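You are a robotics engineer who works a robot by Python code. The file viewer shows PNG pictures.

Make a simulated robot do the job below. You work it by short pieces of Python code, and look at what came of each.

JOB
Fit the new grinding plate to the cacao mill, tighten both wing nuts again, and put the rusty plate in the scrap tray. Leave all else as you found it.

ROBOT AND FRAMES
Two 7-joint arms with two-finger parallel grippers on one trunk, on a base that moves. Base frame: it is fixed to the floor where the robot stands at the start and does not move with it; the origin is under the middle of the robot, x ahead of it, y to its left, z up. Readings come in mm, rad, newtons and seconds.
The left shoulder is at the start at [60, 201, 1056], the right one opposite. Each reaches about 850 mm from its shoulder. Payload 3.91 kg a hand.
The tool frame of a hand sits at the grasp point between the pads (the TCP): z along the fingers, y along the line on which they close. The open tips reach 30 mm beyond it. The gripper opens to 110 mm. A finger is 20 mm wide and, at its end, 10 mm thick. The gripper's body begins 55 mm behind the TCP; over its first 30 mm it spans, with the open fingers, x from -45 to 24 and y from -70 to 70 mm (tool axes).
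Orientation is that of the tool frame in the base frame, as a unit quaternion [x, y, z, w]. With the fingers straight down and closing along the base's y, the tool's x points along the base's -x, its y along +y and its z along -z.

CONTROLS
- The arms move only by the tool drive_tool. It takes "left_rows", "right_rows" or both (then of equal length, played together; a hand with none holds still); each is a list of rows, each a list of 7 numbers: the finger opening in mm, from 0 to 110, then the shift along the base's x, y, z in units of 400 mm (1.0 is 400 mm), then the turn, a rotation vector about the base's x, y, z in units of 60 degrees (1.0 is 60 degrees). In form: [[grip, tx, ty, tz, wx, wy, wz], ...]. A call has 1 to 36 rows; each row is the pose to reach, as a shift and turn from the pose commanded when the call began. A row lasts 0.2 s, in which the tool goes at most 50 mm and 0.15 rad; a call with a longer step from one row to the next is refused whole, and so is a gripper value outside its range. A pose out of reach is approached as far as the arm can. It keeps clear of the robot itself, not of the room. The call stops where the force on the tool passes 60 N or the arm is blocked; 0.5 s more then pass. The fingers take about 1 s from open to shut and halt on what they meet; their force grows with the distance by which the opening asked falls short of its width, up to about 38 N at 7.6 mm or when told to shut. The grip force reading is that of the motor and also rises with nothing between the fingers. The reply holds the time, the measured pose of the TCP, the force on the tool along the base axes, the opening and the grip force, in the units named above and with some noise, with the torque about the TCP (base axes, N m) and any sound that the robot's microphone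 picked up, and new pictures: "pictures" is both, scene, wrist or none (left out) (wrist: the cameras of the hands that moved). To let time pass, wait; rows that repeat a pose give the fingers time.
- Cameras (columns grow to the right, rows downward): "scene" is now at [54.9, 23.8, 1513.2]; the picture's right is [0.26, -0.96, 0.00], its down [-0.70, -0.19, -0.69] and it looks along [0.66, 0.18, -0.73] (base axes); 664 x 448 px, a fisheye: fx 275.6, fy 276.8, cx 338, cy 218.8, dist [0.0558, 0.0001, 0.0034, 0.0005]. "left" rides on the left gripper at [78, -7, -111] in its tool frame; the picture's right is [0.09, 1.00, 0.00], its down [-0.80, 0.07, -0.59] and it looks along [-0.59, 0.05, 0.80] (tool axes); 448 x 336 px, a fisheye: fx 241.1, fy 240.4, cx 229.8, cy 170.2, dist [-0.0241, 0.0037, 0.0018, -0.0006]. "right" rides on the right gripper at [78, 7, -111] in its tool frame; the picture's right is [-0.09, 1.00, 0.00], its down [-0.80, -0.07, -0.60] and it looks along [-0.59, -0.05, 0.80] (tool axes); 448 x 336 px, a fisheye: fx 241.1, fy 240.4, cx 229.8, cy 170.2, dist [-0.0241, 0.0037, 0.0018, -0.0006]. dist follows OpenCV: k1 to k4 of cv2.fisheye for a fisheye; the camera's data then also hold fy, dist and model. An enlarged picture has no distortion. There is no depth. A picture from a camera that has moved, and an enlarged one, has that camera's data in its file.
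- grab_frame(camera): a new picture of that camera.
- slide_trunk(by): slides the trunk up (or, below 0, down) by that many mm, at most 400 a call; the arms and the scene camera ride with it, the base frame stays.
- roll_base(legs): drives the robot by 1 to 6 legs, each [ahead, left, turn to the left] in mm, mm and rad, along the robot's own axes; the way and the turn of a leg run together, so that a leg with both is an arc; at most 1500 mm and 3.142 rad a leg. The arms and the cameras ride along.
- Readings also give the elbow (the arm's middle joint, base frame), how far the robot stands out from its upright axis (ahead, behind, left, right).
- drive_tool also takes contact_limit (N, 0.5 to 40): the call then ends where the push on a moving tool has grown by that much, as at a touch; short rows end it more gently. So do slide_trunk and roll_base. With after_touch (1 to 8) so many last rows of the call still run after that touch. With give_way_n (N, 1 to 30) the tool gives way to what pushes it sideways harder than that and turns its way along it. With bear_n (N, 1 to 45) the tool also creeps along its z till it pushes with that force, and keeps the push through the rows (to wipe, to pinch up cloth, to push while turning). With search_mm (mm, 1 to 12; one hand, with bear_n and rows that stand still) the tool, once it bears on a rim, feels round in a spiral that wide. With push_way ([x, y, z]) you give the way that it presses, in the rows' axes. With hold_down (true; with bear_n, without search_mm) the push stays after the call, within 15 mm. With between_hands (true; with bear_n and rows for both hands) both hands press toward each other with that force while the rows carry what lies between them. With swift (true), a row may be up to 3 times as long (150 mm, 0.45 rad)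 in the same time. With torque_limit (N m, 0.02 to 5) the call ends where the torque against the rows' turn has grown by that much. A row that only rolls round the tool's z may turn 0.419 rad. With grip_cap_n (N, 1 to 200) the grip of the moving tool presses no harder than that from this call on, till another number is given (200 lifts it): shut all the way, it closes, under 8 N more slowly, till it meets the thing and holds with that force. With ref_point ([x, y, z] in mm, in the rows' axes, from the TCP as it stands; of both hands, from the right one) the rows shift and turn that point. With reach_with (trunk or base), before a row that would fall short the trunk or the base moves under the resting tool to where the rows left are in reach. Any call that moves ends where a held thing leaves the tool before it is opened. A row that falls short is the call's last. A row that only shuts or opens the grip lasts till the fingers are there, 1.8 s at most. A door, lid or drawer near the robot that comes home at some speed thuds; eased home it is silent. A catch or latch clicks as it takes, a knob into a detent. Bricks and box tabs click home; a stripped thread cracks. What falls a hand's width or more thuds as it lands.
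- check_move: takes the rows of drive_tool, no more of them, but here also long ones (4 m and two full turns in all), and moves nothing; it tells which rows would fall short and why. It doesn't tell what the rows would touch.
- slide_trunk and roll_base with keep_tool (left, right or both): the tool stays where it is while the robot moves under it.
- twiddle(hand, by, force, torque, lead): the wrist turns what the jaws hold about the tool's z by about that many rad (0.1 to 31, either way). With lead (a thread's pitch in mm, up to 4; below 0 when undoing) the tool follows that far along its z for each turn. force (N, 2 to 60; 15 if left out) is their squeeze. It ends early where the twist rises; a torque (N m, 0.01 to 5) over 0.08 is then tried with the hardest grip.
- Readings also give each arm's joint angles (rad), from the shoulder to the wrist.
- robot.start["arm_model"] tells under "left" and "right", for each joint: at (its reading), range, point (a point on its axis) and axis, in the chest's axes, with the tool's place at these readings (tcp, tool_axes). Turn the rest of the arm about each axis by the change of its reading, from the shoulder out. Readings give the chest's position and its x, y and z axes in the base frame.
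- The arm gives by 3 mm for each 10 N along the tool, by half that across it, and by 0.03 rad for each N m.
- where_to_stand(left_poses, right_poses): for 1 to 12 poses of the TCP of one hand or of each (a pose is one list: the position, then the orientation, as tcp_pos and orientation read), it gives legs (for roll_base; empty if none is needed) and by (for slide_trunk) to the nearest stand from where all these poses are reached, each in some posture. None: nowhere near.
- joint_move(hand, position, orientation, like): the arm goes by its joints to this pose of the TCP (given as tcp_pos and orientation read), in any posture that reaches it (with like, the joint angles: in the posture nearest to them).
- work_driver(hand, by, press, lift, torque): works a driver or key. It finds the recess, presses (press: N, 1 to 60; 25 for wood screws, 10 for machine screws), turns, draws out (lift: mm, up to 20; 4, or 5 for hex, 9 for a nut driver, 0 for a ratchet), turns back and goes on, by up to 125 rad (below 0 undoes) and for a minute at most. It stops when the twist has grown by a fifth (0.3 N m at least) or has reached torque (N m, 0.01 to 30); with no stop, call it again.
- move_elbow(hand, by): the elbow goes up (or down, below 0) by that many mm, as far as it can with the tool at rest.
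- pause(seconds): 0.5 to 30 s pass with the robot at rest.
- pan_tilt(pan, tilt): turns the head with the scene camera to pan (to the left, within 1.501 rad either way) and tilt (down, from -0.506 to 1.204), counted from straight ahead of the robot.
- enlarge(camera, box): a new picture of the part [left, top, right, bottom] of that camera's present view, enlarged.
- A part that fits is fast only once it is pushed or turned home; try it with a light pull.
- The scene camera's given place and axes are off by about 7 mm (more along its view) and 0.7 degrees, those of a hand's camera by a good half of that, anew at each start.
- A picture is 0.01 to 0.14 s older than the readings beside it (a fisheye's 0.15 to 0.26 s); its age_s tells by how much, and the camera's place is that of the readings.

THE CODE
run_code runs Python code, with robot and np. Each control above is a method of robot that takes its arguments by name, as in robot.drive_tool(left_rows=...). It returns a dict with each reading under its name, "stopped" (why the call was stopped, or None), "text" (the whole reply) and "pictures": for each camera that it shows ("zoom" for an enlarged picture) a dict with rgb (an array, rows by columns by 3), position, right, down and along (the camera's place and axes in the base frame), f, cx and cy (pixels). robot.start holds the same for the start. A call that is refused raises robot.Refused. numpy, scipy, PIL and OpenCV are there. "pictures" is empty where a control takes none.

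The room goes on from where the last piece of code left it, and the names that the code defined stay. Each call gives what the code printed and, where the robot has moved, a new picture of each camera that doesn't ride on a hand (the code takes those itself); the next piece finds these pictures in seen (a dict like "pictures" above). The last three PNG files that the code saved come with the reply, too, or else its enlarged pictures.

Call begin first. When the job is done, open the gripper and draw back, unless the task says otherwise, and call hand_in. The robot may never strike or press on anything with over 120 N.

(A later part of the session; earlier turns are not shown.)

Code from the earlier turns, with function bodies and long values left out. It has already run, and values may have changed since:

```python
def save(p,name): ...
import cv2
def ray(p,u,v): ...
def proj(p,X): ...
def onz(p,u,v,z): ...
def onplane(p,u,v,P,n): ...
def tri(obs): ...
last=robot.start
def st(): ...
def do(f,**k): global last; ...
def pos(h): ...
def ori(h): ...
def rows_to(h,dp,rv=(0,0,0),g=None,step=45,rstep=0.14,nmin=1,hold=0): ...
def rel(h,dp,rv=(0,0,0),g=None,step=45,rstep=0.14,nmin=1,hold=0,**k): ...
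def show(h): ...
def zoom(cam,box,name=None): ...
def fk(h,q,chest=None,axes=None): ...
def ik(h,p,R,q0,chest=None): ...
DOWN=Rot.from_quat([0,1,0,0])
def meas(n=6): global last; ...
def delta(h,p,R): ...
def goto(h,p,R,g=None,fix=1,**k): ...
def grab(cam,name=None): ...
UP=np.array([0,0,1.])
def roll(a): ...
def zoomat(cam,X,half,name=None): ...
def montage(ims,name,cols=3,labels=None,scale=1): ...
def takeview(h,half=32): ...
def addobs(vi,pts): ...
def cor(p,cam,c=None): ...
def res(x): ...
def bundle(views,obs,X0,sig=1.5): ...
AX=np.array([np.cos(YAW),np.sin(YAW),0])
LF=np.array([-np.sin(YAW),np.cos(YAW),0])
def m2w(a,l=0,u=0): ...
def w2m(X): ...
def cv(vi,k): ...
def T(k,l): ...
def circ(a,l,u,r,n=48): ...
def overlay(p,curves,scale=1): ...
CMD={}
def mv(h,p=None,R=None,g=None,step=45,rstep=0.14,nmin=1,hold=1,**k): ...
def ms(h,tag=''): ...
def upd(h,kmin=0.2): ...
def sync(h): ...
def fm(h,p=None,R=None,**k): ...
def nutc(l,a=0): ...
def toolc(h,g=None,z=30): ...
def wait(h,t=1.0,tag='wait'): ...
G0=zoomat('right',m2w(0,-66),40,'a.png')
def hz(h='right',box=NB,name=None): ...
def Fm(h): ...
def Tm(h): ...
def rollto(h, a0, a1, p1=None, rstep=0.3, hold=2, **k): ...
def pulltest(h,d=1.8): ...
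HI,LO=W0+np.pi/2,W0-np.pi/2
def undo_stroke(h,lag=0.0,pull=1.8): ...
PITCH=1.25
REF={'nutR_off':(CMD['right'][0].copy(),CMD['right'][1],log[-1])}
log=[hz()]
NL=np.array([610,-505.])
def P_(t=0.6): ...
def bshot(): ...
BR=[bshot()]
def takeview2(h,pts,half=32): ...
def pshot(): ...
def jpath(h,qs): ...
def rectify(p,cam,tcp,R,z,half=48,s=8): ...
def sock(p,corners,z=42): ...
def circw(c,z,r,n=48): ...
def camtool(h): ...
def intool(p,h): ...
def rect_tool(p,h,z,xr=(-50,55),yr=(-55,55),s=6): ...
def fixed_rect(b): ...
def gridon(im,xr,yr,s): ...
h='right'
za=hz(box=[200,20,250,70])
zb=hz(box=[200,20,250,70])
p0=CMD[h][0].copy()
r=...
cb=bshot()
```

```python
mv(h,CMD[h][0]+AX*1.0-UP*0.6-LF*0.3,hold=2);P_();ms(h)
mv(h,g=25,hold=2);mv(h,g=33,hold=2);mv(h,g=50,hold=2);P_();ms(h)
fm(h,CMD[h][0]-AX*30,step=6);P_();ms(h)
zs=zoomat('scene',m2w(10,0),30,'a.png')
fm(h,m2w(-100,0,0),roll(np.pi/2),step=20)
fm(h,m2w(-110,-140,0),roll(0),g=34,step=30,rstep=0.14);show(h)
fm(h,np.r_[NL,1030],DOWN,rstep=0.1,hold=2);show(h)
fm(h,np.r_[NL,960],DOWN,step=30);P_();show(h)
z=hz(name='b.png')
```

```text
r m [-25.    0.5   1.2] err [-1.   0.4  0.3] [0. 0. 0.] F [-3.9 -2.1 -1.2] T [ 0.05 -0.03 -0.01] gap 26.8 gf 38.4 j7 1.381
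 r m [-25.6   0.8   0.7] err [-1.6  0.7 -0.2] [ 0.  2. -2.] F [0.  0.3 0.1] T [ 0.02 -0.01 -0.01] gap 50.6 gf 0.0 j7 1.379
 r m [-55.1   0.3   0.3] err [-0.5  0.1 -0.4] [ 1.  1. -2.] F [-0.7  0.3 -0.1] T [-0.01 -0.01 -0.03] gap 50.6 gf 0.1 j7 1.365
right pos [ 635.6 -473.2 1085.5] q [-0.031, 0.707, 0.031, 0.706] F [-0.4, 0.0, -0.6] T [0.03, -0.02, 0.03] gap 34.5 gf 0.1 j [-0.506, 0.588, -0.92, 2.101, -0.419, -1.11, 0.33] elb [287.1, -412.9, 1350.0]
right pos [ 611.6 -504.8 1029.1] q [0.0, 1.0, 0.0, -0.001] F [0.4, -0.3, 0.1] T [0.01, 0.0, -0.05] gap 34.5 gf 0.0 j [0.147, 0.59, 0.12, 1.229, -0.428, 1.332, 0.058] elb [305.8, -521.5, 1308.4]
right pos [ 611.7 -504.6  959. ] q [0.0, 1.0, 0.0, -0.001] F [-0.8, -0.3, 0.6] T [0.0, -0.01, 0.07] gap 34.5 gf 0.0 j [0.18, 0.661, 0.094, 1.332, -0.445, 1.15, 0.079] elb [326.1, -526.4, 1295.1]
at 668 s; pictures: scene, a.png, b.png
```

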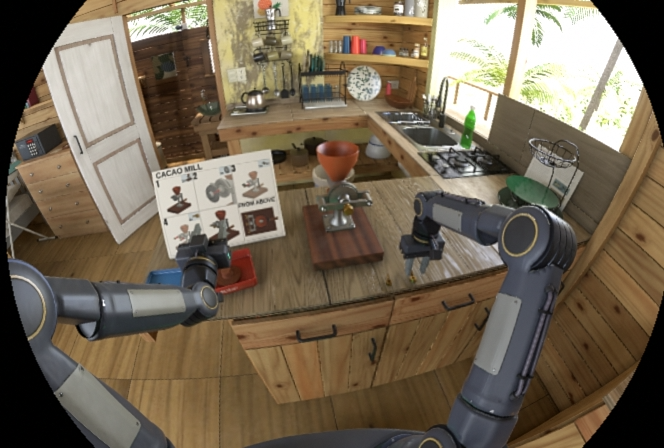

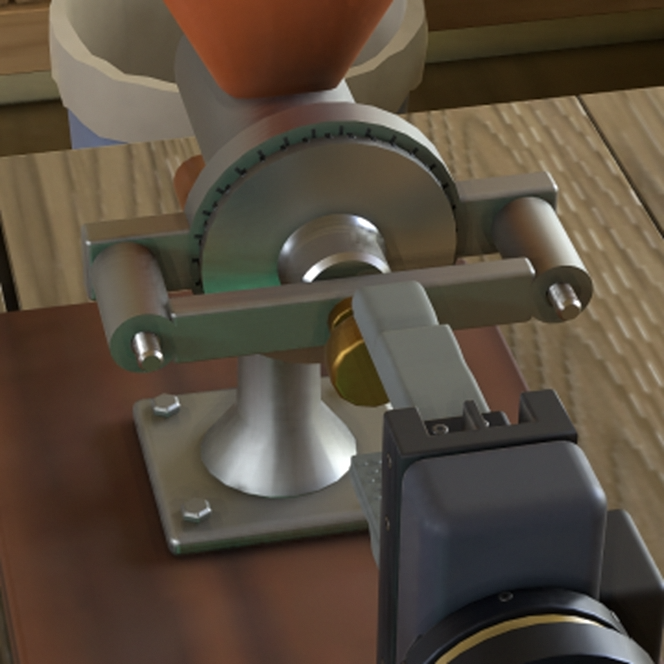

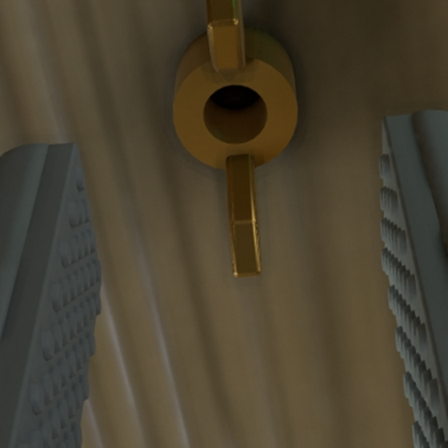

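```python
fm(h,np.r_[NL,940],DOWN,step=5,contact_limit=3)
r=fm(h,np.r_[NL,930.6],DOWN,step=1.0,contact_limit=2.5);P_(1.0);show(h)
z=hz();montage([z,REF['nutL_open']],'a.png',cols=2,scale=1.5)
```

```text
right pos [ 610.4 -507.   930.5] q [0.0, 1.0, 0.0, -0.001] F [-0.7, 0.5, 0.3] T [-0.01, 0.0, 0.0] gap 34.5 gf 0.0 j [0.195, 0.696, 0.082, 1.361, -0.454, 1.08, 0.082] elb [332.9, -530.3, 1285.6]
at 672 s; pictures: scene, a.png
```

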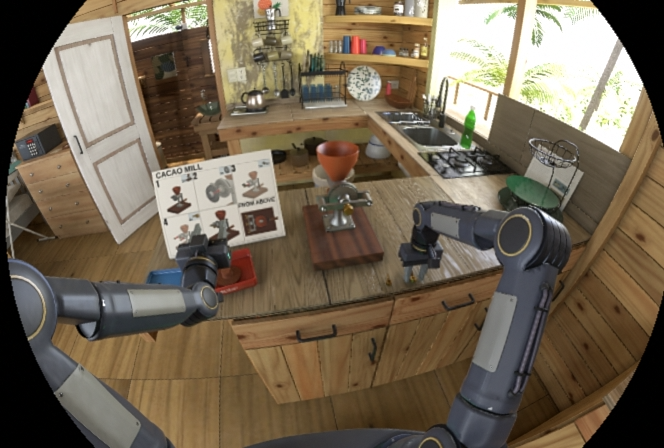

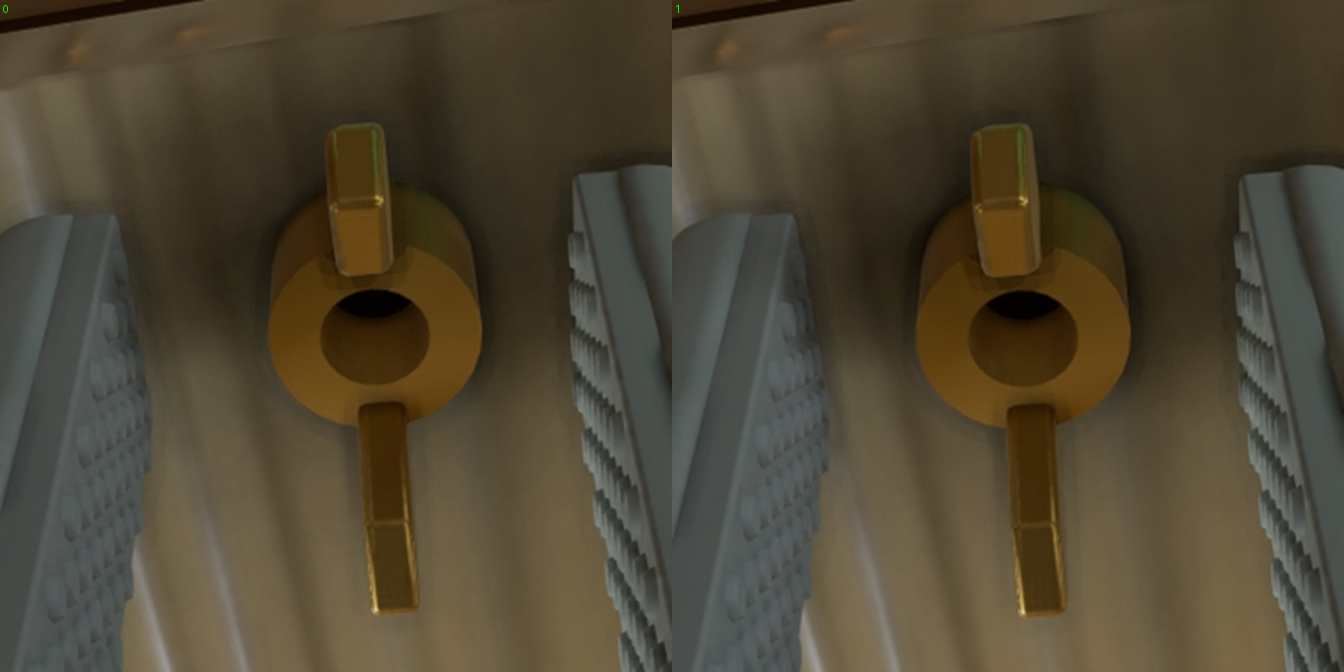

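```python
mv(h,CMD[h][0]+np.array([0,1.6,0]),hold=2);mv(h,g=24,hold=2);P_(1.0);za=hz()
mv(h,g=0,hold=4);P_();show(h);zb=hz()
fm(h,CMD[h][0]+UP*20,step=5);fm(h,np.r_[NL,1030],DOWN);P_();show(h);zc=hz()
montage([za,zb,zc,REF['nutL_inhand']],'a.png',cols=2)
```

```text
right pos [ 609.6 -504.5  931.7] q [0.0, 1.0, 0.001, -0.002] F [0.1, 0.0, -0.7] T [0.03, 0.03, -0.01] gap 16.0 gf 38.2 j [0.192, 0.698, 0.082, 1.36, -0.454, 1.086, 0.086] elb [333.1, -530.0, 1283.4]
right pos [ 610.6 -503.9 1029.5] q [0.0, 1.0, 0.001, -0.002] F [-0.4, -0.7, -0.6] T [-0.01, 0.01, -0.03] gap 16.0 gf 38.0 j [0.134, 0.586, 0.101, 1.229, -0.415, 1.333, 0.051] elb [306.5, -520.7, 1307.8]
at 680 s; pictures: scene, a.png
```

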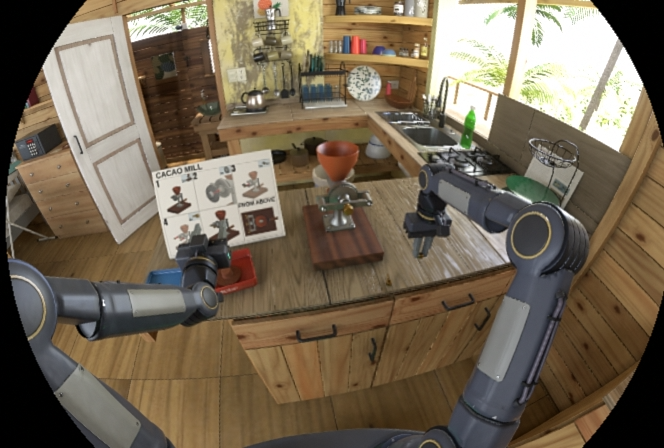

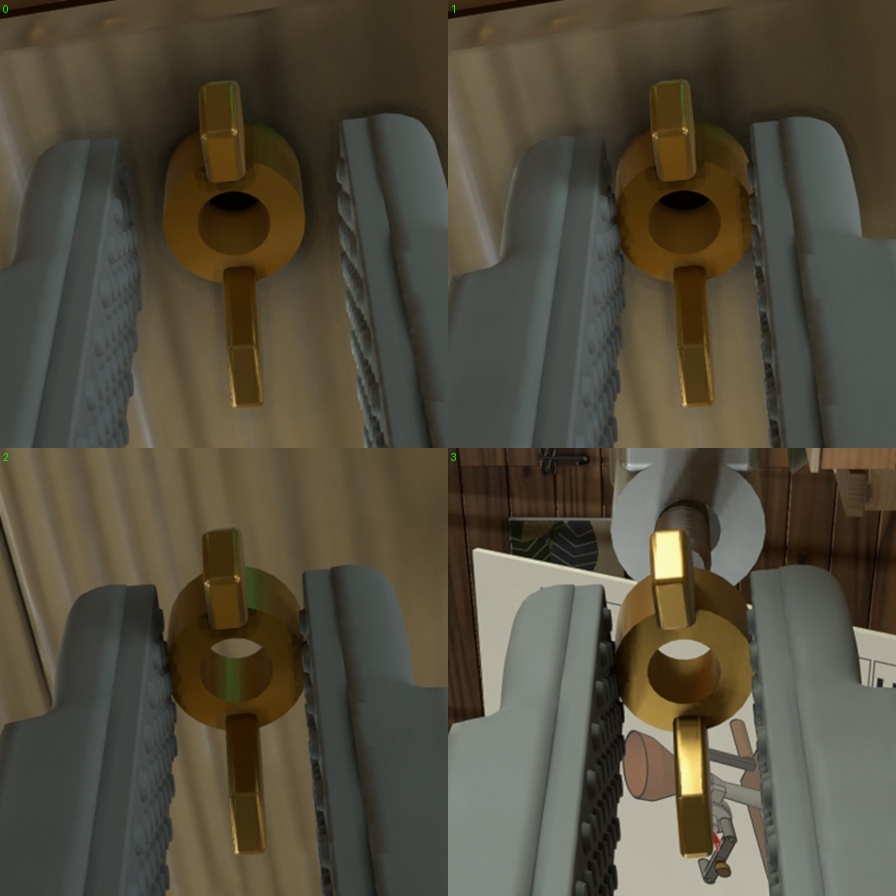

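```python
fm(h,m2w(-110,-140,0),roll(0),rstep=0.1,hold=2);show(h)
fm(h,m2w(-90,66,0),roll(0));show(h)
rollto(h,0,LO,rstep=0.25);upd(h);ms(h)
pL=REF['nutL_off'][0];print(w2m(pL),w2m(REF['nutR_off'][0]))
fm(h,pL-AX*45,roll(LO),step=15);ms(h)
fm(h,pL-AX*32,roll(LO),step=10);ms(h)
fm(h,pL-AX*20,roll(LO),step=4);P_(1.0);ms(h);show(h)
z=hz();montage([z,REF['nutL_inhand']],'a.png',cols=2,scale=1.5)
```

```text
right pos [ 635.8 -473.3 1085.6] q [-0.028, 0.706, 0.029, 0.707] F [0.2, 0.6, 0.0] T [0.04, 0.0, -0.01] gap 16.0 gf 37.7 j [-0.237, 0.466, -0.56, 2.101, -0.405, -1.033, 0.115] elb [266.6, -471.1, 1349.7]
right pos [ 639.5 -265.1 1085.9] q [-0.028, 0.707, 0.028, 0.707] F [-0.2, 0.3, -0.9] T [0.0, -0.02, 0.02] gap 16.0 gf 38.4 j [-0.691, 0.684, -0.393, 2.056, 0.335, -1.052, -0.255] elb [284.7, -360.6, 1347.0]
 r m [-90.2  66.7  -0.8] err [ 0.   0.5 -0.8] [2. 0. 4.] F [-0.7  0.3 -0.5] T [-0.03  0.02  0.  ] gap 16.0 gf 37.8 j7 -1.447
[-30.834  65.949  -0.106] [-30.606 -66.031  -0.046]
 r m [-76.   65.2  -1.5] err [-0.1 -0.6 -1.1] [2. 1. 1.] F [ 0.9 -0.8 -0.2] T [-0.02  0.02  0.  ] gap 16.0 gf 38.7 j7 -1.442
 r m [-63.2  66.3   1.3] err [-0.3  0.3  1.1] [ 3. -1.  3.] F [ 0.4 -1.1 -1.2] T [0.04 0.02 0.02] gap 16.0 gf 38.3 j7 -1.438
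 r m [-50.5  65.    0.1] err [ 0.2 -0.9  0.2] [3. 2. 3.] F [0.3 0.4 0. ] T [ 0.01  0.01 -0.02] gap 16.0 gf 37.4 j7 -1.435
right pos [ 680.3 -263.2 1085.4] q [0.543, -0.454, 0.501, -0.497] F [0.3, 0.4, 0.0] T [0.01, 0.01, -0.02] gap 16.0 gf 37.4 j [-1.016, 0.97, -0.93, 1.915, 0.258, -0.864, -1.435] elb [263.8, -244.2, 1319.1]
at 691 s; pictures: scene, a.png
```

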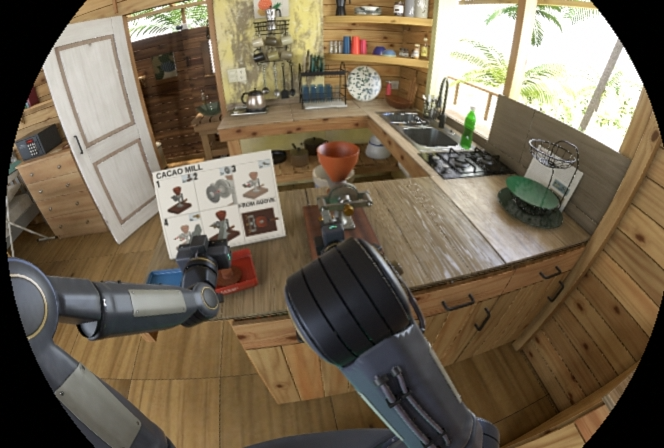

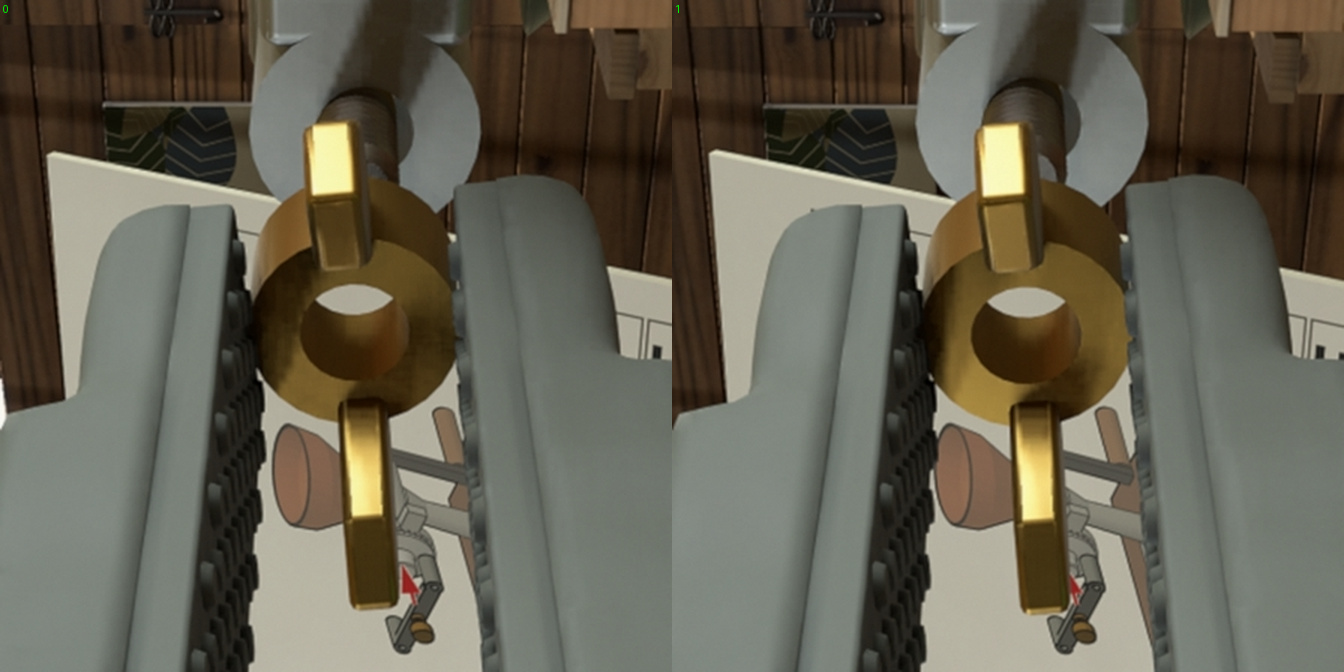

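```python
def tp(p,u,v,z,h='right'): return onplane(intool(p,h),u,v,[0,0,z],np.array([0,0,1.]))
print('nut now',tp(z,354.5/1.5,331/1.5,23.5),'stud now',tp(z,358.5/1.5,125/1.5,61.8))
zr=REF['nutL_inhand']
print('nut ref',tp(zr,354/1.5,335/1.5,23.5),'stud ref',tp(zr,352/1.5,116/1.5,61.8))
def tcirc(x,y,zz,r,n=48): return [np.array([x+r*np.cos(t),y+r*np.sin(t),zz]) for t in np.linspace(0,2*np.pi,n+1)]
n_=tp(z,354.5/1.5,331/1.5,23.5)
cs=[(tcirc(n_[0],n_[1],23.5,8.4),'red'),(tcirc(n_[0],n_[1],23.5,4.3),'red'),(tcirc(n_[0],n_[1],33.5,8.4),'lime'),(tcirc(n_[0],n_[1],33.5,4.3),'lime'),(tcirc(n_[0],n_[1],61.8,4),'cyan'),(tcirc(n_[0],n_[1],50.8,4),'magenta')]
zo=REF['nutL_off'][2];n2=tp(zo,236,222,23.5)
cs2=[(tcirc(n2[0],n2[1],23.5,8.4),'red'),(tcirc(n2[0],n2[1],39.5,11),'cyan'),(tcirc(n2[0],n2[1],28.5,3),'magenta')]
montage([overlay(intool(z,h),cs,1.5),overlay(intool(zo,h),cs2,1.5)],'a.png',cols=2)
```

```text
nut now [-0.244 -0.261 23.5  ] stud now [ 0.34   0.294 61.8  ]
nut ref [-0.602 -0.332 23.5  ] stud ref [ 1.303 -0.24  61.8  ]
at 691 s; pictures: a.png
```

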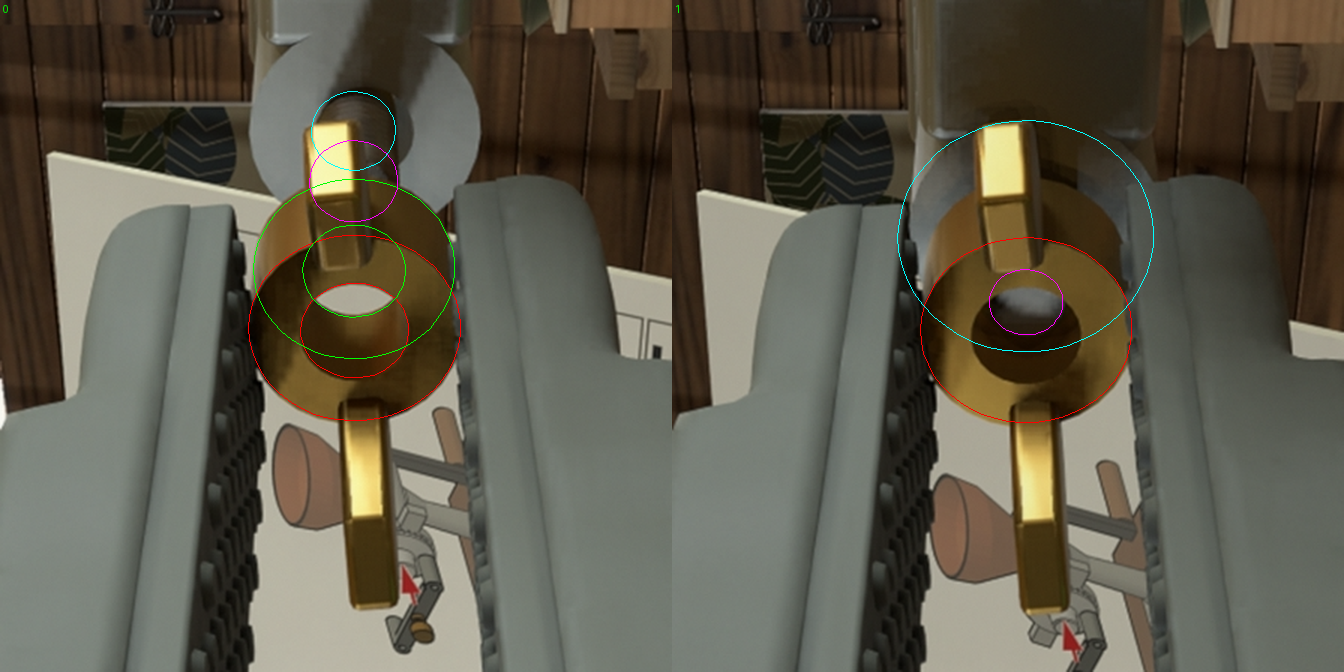

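```python
mv(h,CMD[h][0]+CMD[h][1].apply([0.1,0.5,0])+AX*13,step=2,contact_limit=3);P_();ms(h);za=hz()
keep=[CMD[h][0].copy(),CMD[h][1]]
r=mv(h,CMD[h][0]+AX*12,step=0.5,contact_limit=3);P_();ms(h);zb=hz()
montage([za,zb,zo],'a.png',cols=3)
```

```text
r m [-37.2  66.4  -0.2] err [0.6 0.7 0.4] [3. 2. 3.] F [-0.1  0.3 -0.4] T [0.   0.   0.01] gap 16.0 gf 38.1 j7 -1.431
STOPPED: stopped in row 18 (right hand): the force on the tool changed by as much as was asked; the commanded pose now lies on the row's line, as far along as the tool got
 r m [-29.4  64.4   0.3] err [0. 0. 0.] [0. 0. 0.] F [0.3 0.8 0.7] T [-0.02  0.02  0.  ] gap 16.0 gf 38.2 j7 -1.428
at 698 s; pictures: scene, a.png
```

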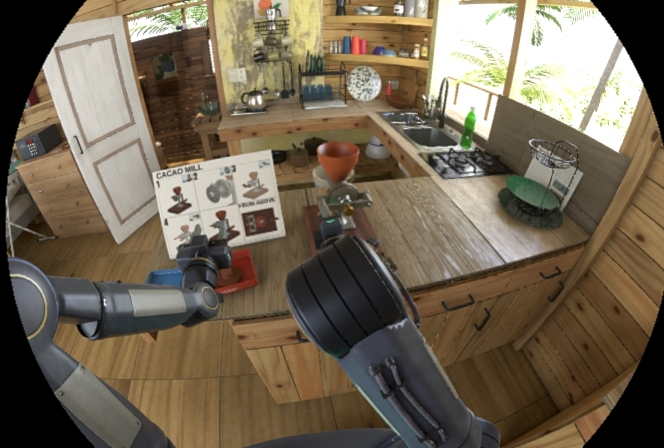

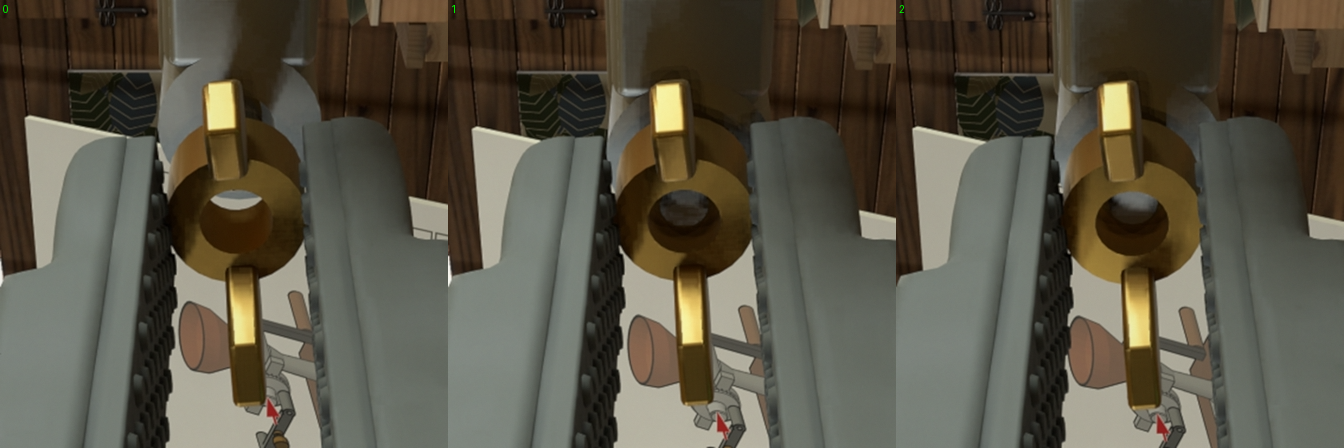

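```python
m=w2m(keep[0]);CMD[h]=[m2w(w2m(pos(h))[0],m[1],m[2]),keep[1]]
mv(h,CMD[h][0]+AX*1.2,hold=2);P_();ms(h)
a=LO
for i in range(4):
    r=rollto(h,a,a+np.pi/4,CMD[h][0]+AX*PITCH/8,rstep=0.15,hold=3,torque_limit=0.25);a+=np.pi/4;ms(h,f'{a:.2f}')
    if r['stopped']:break
P_();za=hz()
p0,f0,f1=pulltest(h,3.0);ms(h);zb=hz()
montage([za,zb],'a.png',cols=2)
```

```text
r m [-29.4  64.4   0.4] err [-1.2 -1.3  1. ] [ 2. -1.  4.] F [-2.2  1.1  0.8] T [-0.01 -0.03  0.01] gap 16.0 gf 38.1 j7 -1.428
-0.88 r m [-29.2  64.6   0.1] err [-1.1 -1.1  0.7] [0. 5. 1.] F [-2.5  1.5 -1.6] T [-0.01 -0.08 -0.01] gap 16.0 gf 37.9 j7 -0.932
-0.10 r m [-29.1  64.9  -0.1] err [-1.2 -0.8  0.5] [-0.  3. -3.] F [-2.9  1.8 -0.3] T [-0.03 -0.05 -0.04] gap 16.0 gf 37.7 j7 -0.367
0.69 r m [-28.7  66.6  -1.1] err [-1.   0.9 -0.5] [-0.  4.  3.] F [-1.9  1.  -1.2] T [-0.09  0.07  0.06] gap 16.0 gf 38.2 j7 0.244
1.47 r m [-28.6  66.7  -0.8] err [-1.   1.  -0.2] [-2.  1.  6.] F [-2.2  1.2 -0.7] T [-0.04 -0.03 -0.02] gap 16.0 gf 38.2 j7 0.867
   pull: F -2.5 -> 6.1  a -28.6 -> -28.6
 r m [-28.6  66.6  -0.8] err [ 2.   0.9 -0.2] [-2.  1.  6.] F [ 6.1  2.9 -1.8] T [ 0.04 -0.06  0.05] gap 16.0 gf 38.3 j7 0.867
at 711 s; pictures: scene, a.png
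```

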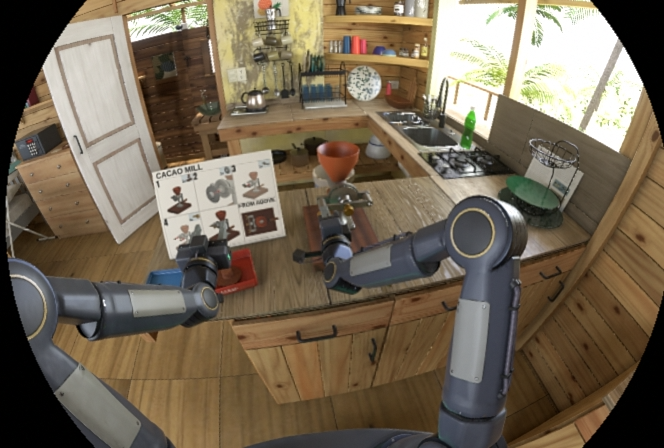

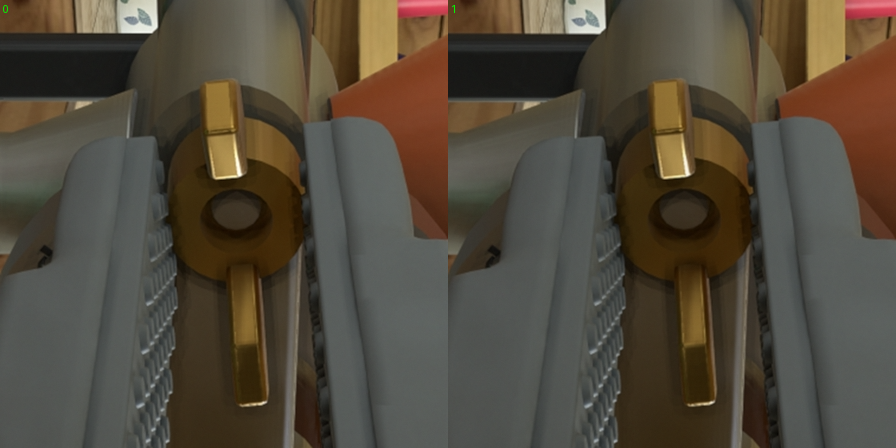

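```python
mv(h,p0-AX*0.8+LF*0.2,hold=2);P_();ms(h)
def do_stroke(h,lag=0.0,tl=0.2):
    mv(h,g=54,hold=2)
    if last[h+'_finger_gap']<50: mv(h,hold=3)
    r=rollto(h,HI,LO-lag,rstep=0.35,hold=2)
    if r['stopped']: return 'stop'
    mv(h,g=24,hold=1); mv(h,g=0,hold=4); ms(h,'grip')
    log.append(hz(h))
    if not 14<last[h+'_finger_gap']<18.5 or np.linalg.norm(Fm(h))>12: return 'badgrip'
    keepc=[CMD[h][0].copy(),CMD[h][1]]
    r=rollto(h,LO-lag,HI,CMD[h][0]+AX*PITCH*(np.pi+lag)/(2*np.pi),rstep=0.2,hold=3,torque_limit=tl); ms(h,'turned')
    P_();log.append(hz(h))
    if r['stopped']:
        REF['keepc']=keepc;return 'torque'
    return 'ok'
log=[];turns=1
for i in range(5):
    s_=do_stroke(h);turns+=1;print(turns,s_)
    if s_!='ok':break
montage(log[-6:],'a.png',cols=3)
```

```text
r m [-28.6  66.6  -0.8] err [-0.2  0.7 -0.2] [-2.  1.  6.] F [ 0.1  2.2 -1.1] T [ 0.02 -0.04  0.07] gap 16.0 gf 37.7 j7 0.866
grip r m [-29.7  65.4   0.1] err [-1.4 -0.5  0.7] [ 3. -0. -5.] F [0.5 0.5 0.3] T [-0.01 -0.02  0.  ] gap 15.6 gf 38.0 j7 -1.438
turned r m [-28.1  67.4   1.3] err [-0.3  1.5  1.9] [ 8.  1. 12.] F [0.9 2.6 0.2] T [ 0.   -0.07  0.08] gap 15.6 gf 38.3 j7 0.873
2 ok
grip r m [-27.1  65.7  -0.4] err [ 0.7 -0.2  0.2] [ 2.  1. -2.] F [-0.2  0.4 -0.8] T [-0.04  0.03  0.02] gap 16.0 gf 38.1 j7 -1.463
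turned r m [-26.6  66.   -0.5] err [0.6 0.1 0.1] [2. 1. 6.] F [0.6 1.  0.6] T [ 0.03 -0.06  0.07] gap 16.0 gf 37.9 j7 0.859
3 ok
grip r m [-29.   66.1   1.1] err [-1.8  0.2  1.7] [-2.  5. -2.] F [ 0.  -0.9 -0.2] T [-0.   -0.01  0.01] gap 15.4 gf 38.3 j7 -1.48
turned r m [-27.   67.8   0.6] err [-0.5  1.9  1.2] [-2. -3.  6.] F [-2.3  1.6  0.3] T [-0.06  0.    0.04] gap 15.4 gf 38.5 j7 0.86
4 ok
grip r m [-27.4  66.5   0.6] err [-0.9  0.6  1.2] [-4.  1. -4.] F [ 0.3 -0.7  0.3] T [ 0.02 -0.02  0.  ] gap 15.9 gf 38.2 j7 -1.478
turned r m [-26.8  66.9   0.5] err [-0.9  1.   1.1] [4. 1. 8.] F [-2.2  1.6  0.7] T [ 0.03 -0.06  0.04] gap 15.7 gf 38.4 j7 0.85
5 ok
grip r m [-25.6  66.3   0.8] err [0.2 0.4 1.4] [ 4.  5. -4.] F [-0.6 -0.7  0.3] T [0.03 0.08 0.  ] gap 15.9 gf 37.6 j7 -1.485
turned r m [-25.5  65.5  -0.9] err [-0.2 -0.4 -0.3] [ 1. -1.  1.] F [-0.5  0.7 -0.2] T [-0.02  0.   -0.01] gap 15.9 gf 37.1 j7 0.841
6 ok
at 767 s; pictures: scene, a.png
```

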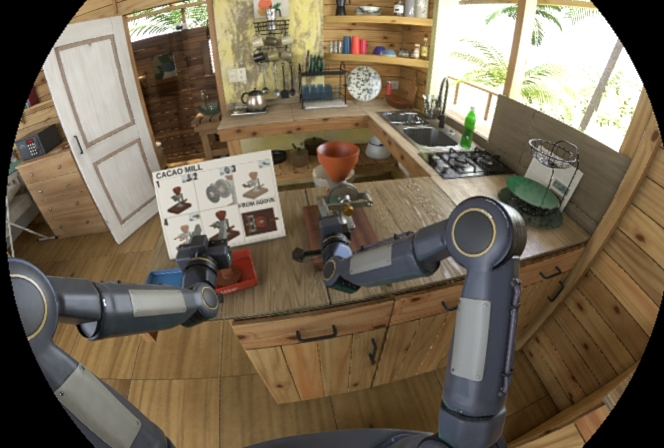

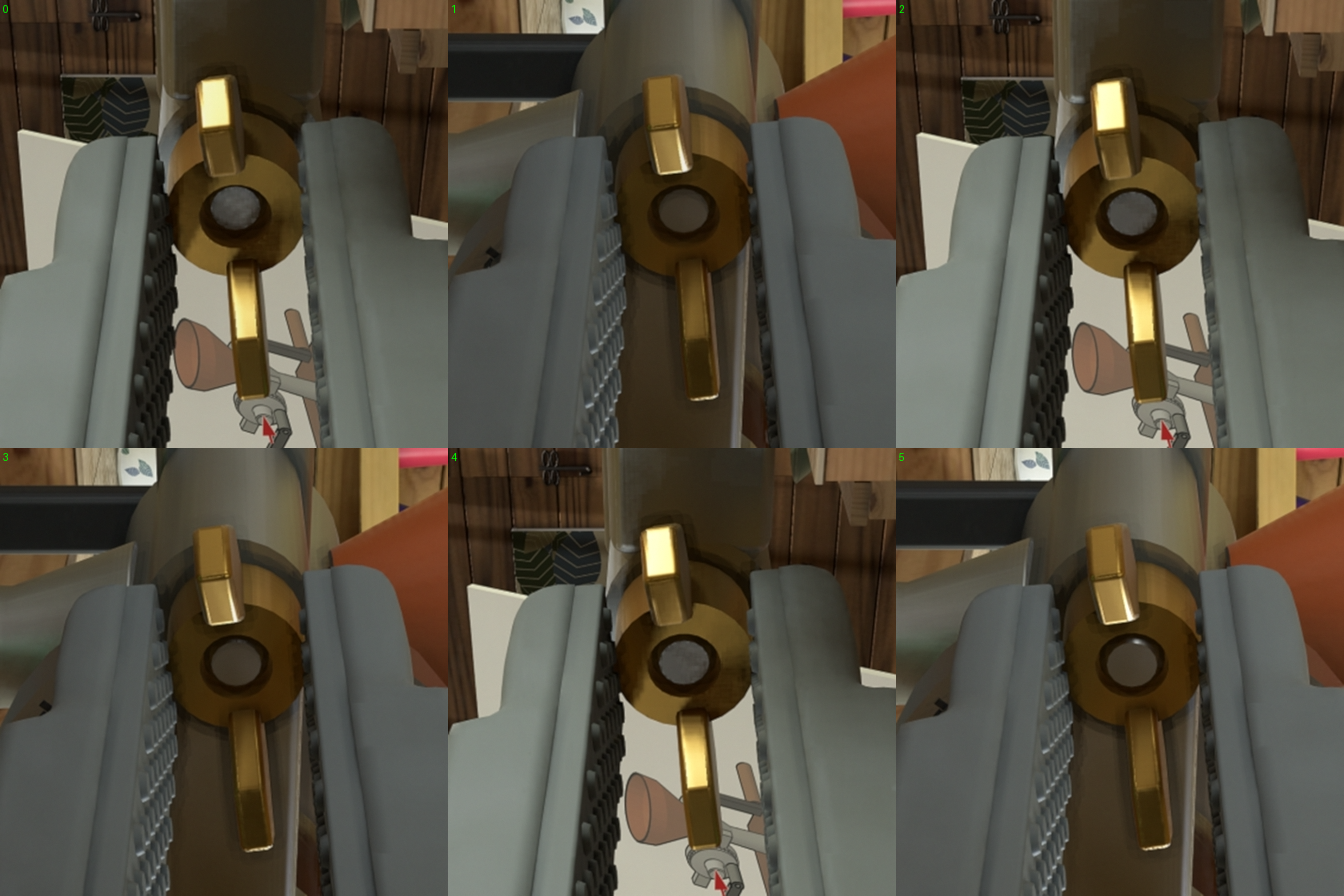

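```python
mv(h,CMD[h][0]+AX*0.5,hold=1)
s_=do_stroke(h,0.09,tl=0.15);turns+=1;print(turns,s_)
def fine_stroke(h,lag=0.0,dstep=0.2,tmax=0.1,a0=None):
    mv(h,g=54,hold=2)
    if last[h+'_finger_gap']<50: mv(h,hold=3)
    r=rollto(h,HI if a0 is None else a0,LO-lag,rstep=0.35,hold=2)
    mv(h,g=24,hold=1); mv(h,g=0,hold=4);P_(); ms(h,'grip');log.append(hz(h))
    a=LO-lag
    while a<HI-1e-6:
        d=min(dstep,HI-a)
        r=rollto(h,a,a+d,CMD[h][0]+AX*PITCH*d/(2*np.pi),rstep=0.05,hold=4,torque_limit=0.15);a+=d;ms(h,f'{a:.2f}')
        if r['stopped'] or -Tm(h)[0]>tmax:break
    P_();log.append(hz(h))
    return a,r
if s_=='ok':
    a,r=fine_stroke(h,0.0,0.3);turns+=1
montage(log[-4:],'a.png',cols=2)
```

```text
grip r m [-25.8  66.2  -1.1] err [-1.   0.3 -0.5] [-3. -3. -6.] F [0.2 0.2 0.3] T [ 0.01 -0.01  0.04] gap 15.8 gf 38.7 j7 -1.552
turned r m [-25.5  65.4  -0.2] err [-1.4 -0.5  0.4] [ 3.  1. -4.] F [ 0.1 -2.5  0.2] T [-0.03 -0.07  0.02] gap 15.8 gf 38.2 j7 0.834
7 ok
grip r m [-24.3  65.7   0.2] err [-0.2 -0.2  0.8] [-4.  5. -0.] F [ 0.4 -0.4  0.4] T [0.   0.03 0.  ] gap 16.0 gf 37.6 j7 -1.506
-1.37 r m [-24.3  65.7   0.2] err [-0.2 -0.2  0.8] [1. 3. 3.] F [0.3 0.6 0.8] T [-0.03 -0.05  0.02] gap 16.0 gf 38.4 j7 -1.314
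-1.07 r m [-24.2  65.6   0.2] err [-0.2 -0.3  0.8] [-2.  1.  3.] F [ 0.3  1.8 -0.1] T [ 0.04  0.08 -0.01] gap 16.0 gf 37.4 j7 -1.114
-0.77 r m [-24.2  65.7   0.2] err [-0.3 -0.2  0.8] [ 1.  0. -3.] F [-0.   0.8  2.5] T [ 0.04 -0.04  0.06] gap 16.0 gf 38.2 j7 -0.906
-0.47 r m [-24.1  65.7   0.3] err [-0.2 -0.2  0.9] [-3.  5. -3.] F [ 0.7  0.2 -0.3] T [-0.03 -0.11 -0.03] gap 16.0 gf 38.1 j7 -0.693
-0.17 r m [-24.   65.7   0.3] err [-0.2 -0.2  0.9] [-0.  4. -3.] F [-0.3 -2.4  0.4] T [-0.03 -0.05 -0.03] gap 16.0 gf 38.1 j7 -0.466
0.13 r m [-24.   65.7   0.2] err [-0.2 -0.2  0.8] [ 0.  1. -2.] F [-0.6 -1.3  0.2] T [-0.04  0.04 -0.04] gap 16.0 gf 38.2 j7 -0.236
0.43 r m [-23.9  65.5   0.2] err [-0.2 -0.4  0.8] [ 1. -0.  2.] F [0.  0.3 2.7] T [-0.05 -0.09 -0.01] gap 16.0 gf 38.1 j7 0.005
0.73 r m [-23.8  65.5   0.1] err [-0.2 -0.4  0.7] [-0. -1. -0.] F [-0.5 -0.7  3.4] T [-0.01 -0.14  0.01] gap 16.0 gf 37.9 j7 0.243
1.03 r m [-24.5  66.5  -0.2] err [-1.   0.6  0.4] [-1. -2.  7.] F [1.2 0.2 3.1] T [ 0.04 -0.16  0.06] gap 16.0 gf 37.6 j7 0.482
1.33 r m [-24.4  66.5  -0.3] err [-0.9  0.6  0.3] [-2. -1.  1.] F [-0.7 -0.7  3.1] T [-0.   -0.05 -0.02] gap 16.0 gf 38.1 j7 0.714
1.47 r m [-24.4  66.6  -0.3] err [-0.9  0.7  0.3] [ 2. -2. -0.] F [ 0.2 -0.6  4.3] T [-0.11 -0.    0.01] gap 16.0 gf 38.2 j7 0.827
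at 810 s; pictures: scene, a.png
```

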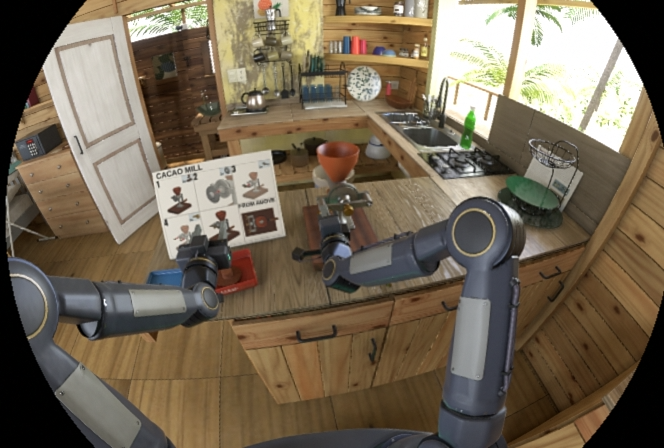

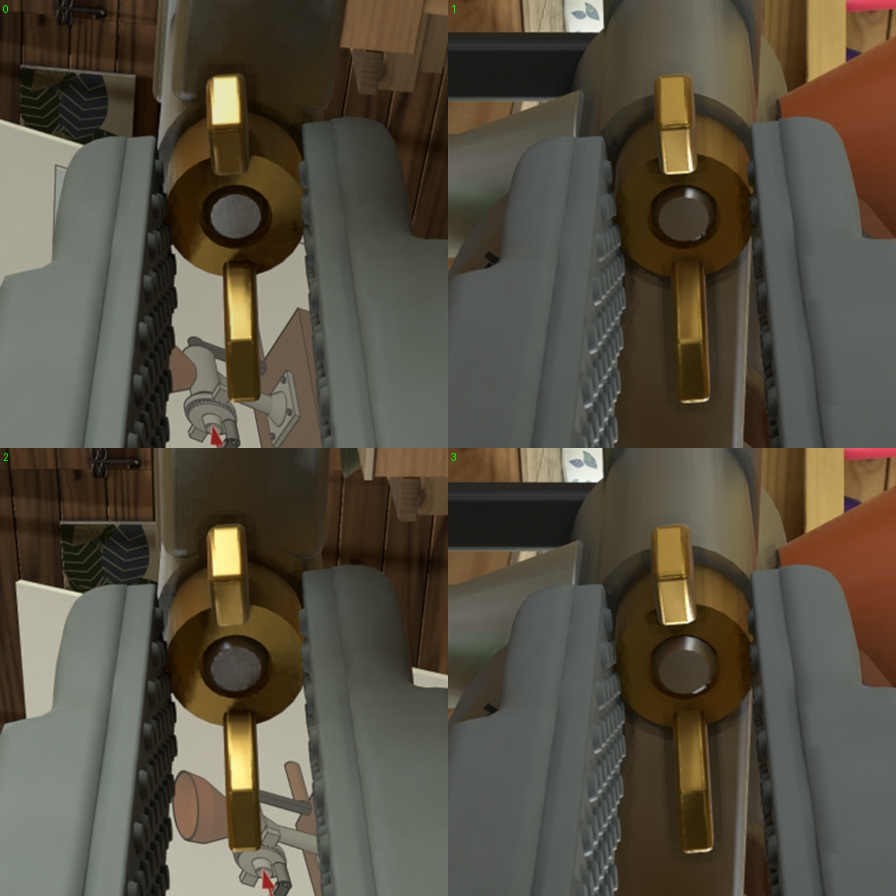

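```python
mv(h,g=54,hold=3)
rollto(h,HI,LO,CMD[h][0]+AX*0.8+UP*0.4,rstep=0.35,hold=2)
mv(h,g=24,hold=1); mv(h,g=0,hold=4);P_(); ms(h,'grip');log.append(hz(h))
def tq(h,n=5):
    v=[]
    for i in range(n): do(robot.pause,seconds=0.5);v.append(np.r_[Fm(h),Tm(h)])
    return np.mean(v,0)
print(tq(h))
def creep(h,a,d,n,tmax):
    for i in range(n):
        r=rollto(h,a,a+d,CMD[h][0]+AX*PITCH*d/(2*np.pi),rstep=0.03,hold=2);a+=d
        w=tq(h,4);print(f'{a:.2f}',w.round(2),last[h+'_finger_gap'],[l for l in r['text'].split('\n') if 'sound' in l or 'hear' in l])
        if r['stopped'] or -w[3]>tmax:break
    return a
a=creep(h,LO,0.08,12,0.18)
log.append(hz(h));montage(log[-2:],'a.png',cols=2)
```

```text
grip r m [-21.4  66.3  -0.5] err [ 1.3  0.4 -0.3] [ 2.  7. -0.] F [0.2 0.3 0.3] T [ 0.01  0.06 -0.03] gap 15.9 gf 37.6 j7 -1.503
[-0.54   0.024  0.28  -0.     0.068 -0.01 ]
-1.59 [ 2.44 -0.2  -0.3  -0.05  0.13 -0.  ] 15.9 []
-1.51 [ 2.35 -1.04  0.6  -0.06  0.04 -0.01] 15.9 []
-1.43 [ 2.01 -1.49 -0.25 -0.06  0.02 -0.04] 15.9 []
-1.35 [ 3.25 -0.42  0.15 -0.04  0.05 -0.  ] 15.8 []
-1.27 [-0.34  0.48  0.42  0.02  0.07  0.01] 15.3 []
-1.19 [ 2.33 -0.04 -0.32  0.05  0.07  0.01] 14.9 []
-1.11 [-0.43  1.21 -0.12 -0.01  0.14  0.01] 14.8 []
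-1.03 [-0.35 -2.13  2.5  -0.05  0.02 -0.01] 14.8 []
-0.95 [-0.67 -2.65  0.57 -0.07 -0.04 -0.08] 14.8 []
-0.87 [-0.18 -2.49  0.4  -0.08 -0.04 -0.06] 14.8 []
-0.79 [-0.1  -2.15  0.   -0.09  0.02 -0.  ] 14.8 []
-0.71 [ 2.31 -3.1   0.28 -0.09  0.01  0.01] 14.8 []
at 858 s; pictures: scene, a.png
```

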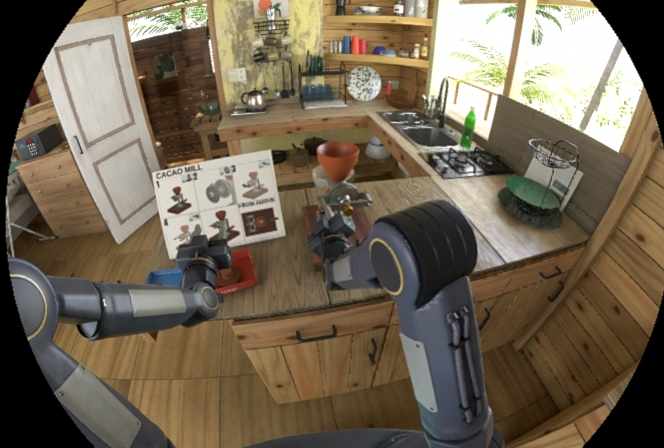

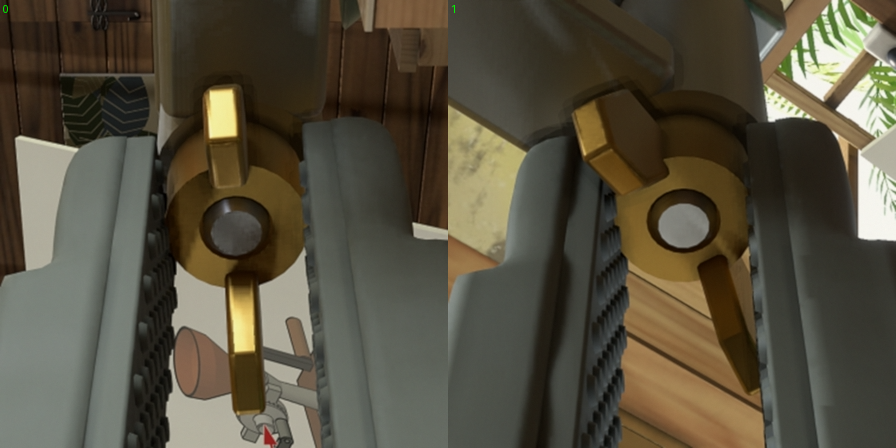

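```python
a=creep(h,a,0.1,16,0.2)
log.append(hz(h));montage([log[-1],G0],'a.png',cols=2)
```

```text
-0.61 [ 2.18 -2.74  0.52 -0.13 -0.   -0.02] 14.9 []
-0.51 [ 2.26 -2.77 -0.28 -0.11  0.03 -0.01] 14.9 []
-0.41 [-0.66 -2.23  0.05 -0.12  0.01  0.  ] 14.9 []
-0.31 [-0.63 -2.56  1.98 -0.11 -0.02 -0.01] 14.9 []
-0.21 [ 1.98 -2.8   1.35 -0.11 -0.08 -0.06] 14.7 []
-0.11 [ 2.22 -2.36  1.42 -0.13 -0.03 -0.16] 14.8 []
-0.01 [ 1.81 -1.78  1.17 -0.12 -0.03 -0.1 ] 14.8 []
0.09 [ 2.35 -1.62 -0.12 -0.16 -0.04 -0.15] 14.8 []
0.19 [ 2.52 -2.59 -0.02 -0.15  0.   -0.09] 14.9 []
0.29 [ 1.92 -2.34  1.6  -0.15 -0.02 -0.22] 14.9 []
0.39 [ 2.34 -2.32  2.82 -0.18  0.04 -0.25] 15.0 []
0.49 [ 2.5  -2.21  0.35 -0.17 -0.03 -0.11] 15.1 []
0.59 [ 2.83 -2.24  0.4  -0.2  -0.03 -0.15] 15.2 []
0.69 [ 2.35 -2.2   0.48 -0.21  0.07 -0.16] 15.4 []
at 904 s; pictures: scene, a.png
```

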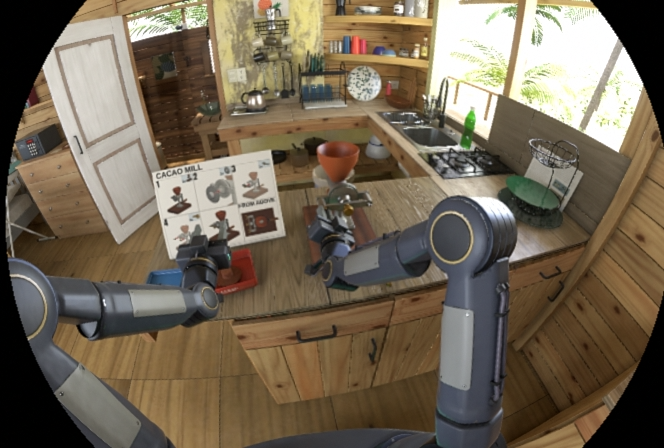

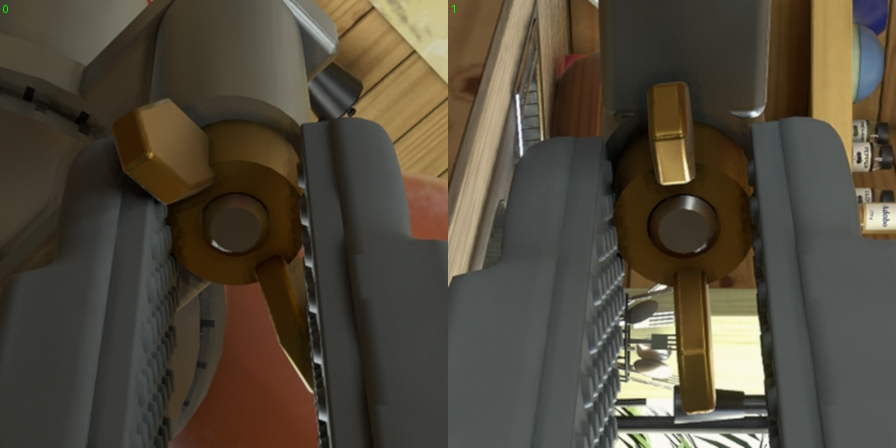

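```python
a=creep(h,a,0.1,10,0.33)
log.append(hz(h));montage(log[-2:],'a.png',cols=2)
```

```text
0.79 [ 2.81 -2.11  0.57 -0.24  0.06 -0.15] 15.2 []
0.89 [ 2.13 -2.18  0.92 -0.25  0.   -0.14] 15.2 []
0.99 [ 1.52 -3.18  0.78 -0.27  0.04 -0.16] 15.2 []
1.09 [-0.24 -0.81 -0.18 -0.31  0.01 -0.16] 15.3 []
1.19 [-0.13 -1.24 -0.22 -0.31 -0.01 -0.06] 15.5 []
1.29 [-0.65 -1.25  0.18 -0.32  0.09 -0.02] 15.5 []
1.39 [ 2.11 -2.1   0.25 -0.35  0.03 -0.03] 15.6 []
at 928 s; pictures: scene, a.png
```

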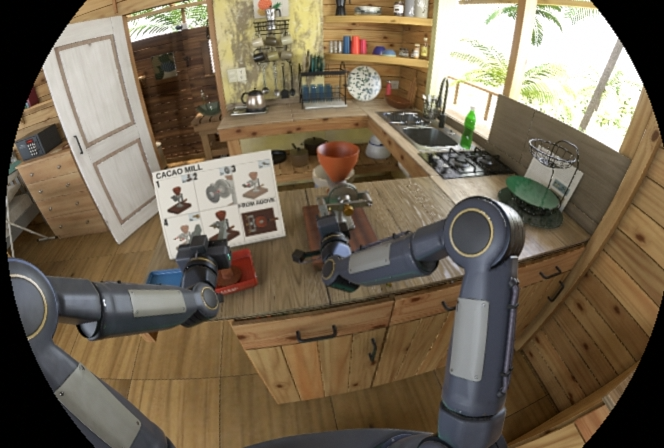

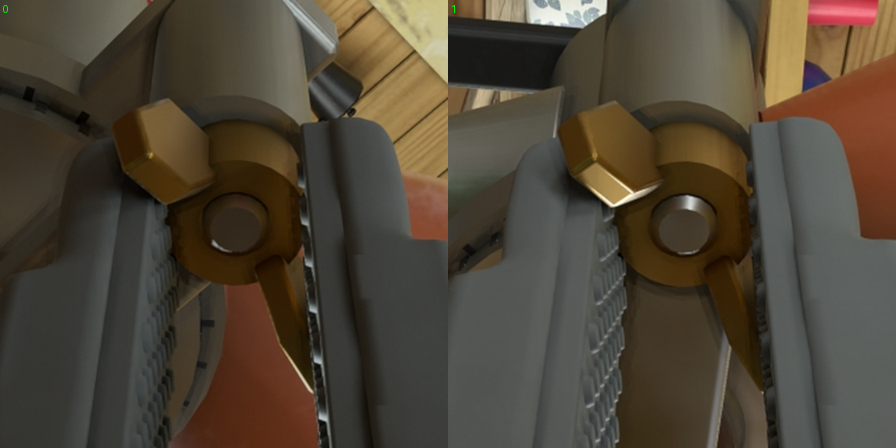

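```python
mv(h,g=14,hold=1);rollto(h,a,a-0.05,hold=2);a-=0.05
mv(h,g=54,hold=4);P_();ms(h)
rollto(h,a,HI,hold=2);a=HI;P_();zc=hz()
def crop(p,c=(236,222),r=100,s=3):
    im=p['rgb'][c[1]-r:c[1]+r,c[0]-r:c[0]+r].astype(float)
    im=np.clip((im/255)**0.6*255,0,255).astype(np.uint8)
    return cv2.resize(im,None,fx=s,fy=s,interpolation=cv2.INTER_CUBIC)
montage([crop(zc),crop(G0)],'a.png',cols=2)
fm(h,CMD[h][0]-AX*70,step=10)
rollto(h,HI,2.8,rstep=0.25);fm(h,m2w(-90,0,20),roll(2.8));P_()
zs=zoomat('scene',m2w(10,66),16,'b.png')
```

```text
r m [-21.8  66.4   0.9] err [0.3 0.5 1.1] [-1.  6.  1.] F [0.7 0.  0.4] T [0.01 0.01 0.04] gap 53.9 gf 0.0 j7 0.717
at 938 s; pictures: scene, a.png, b.png
```

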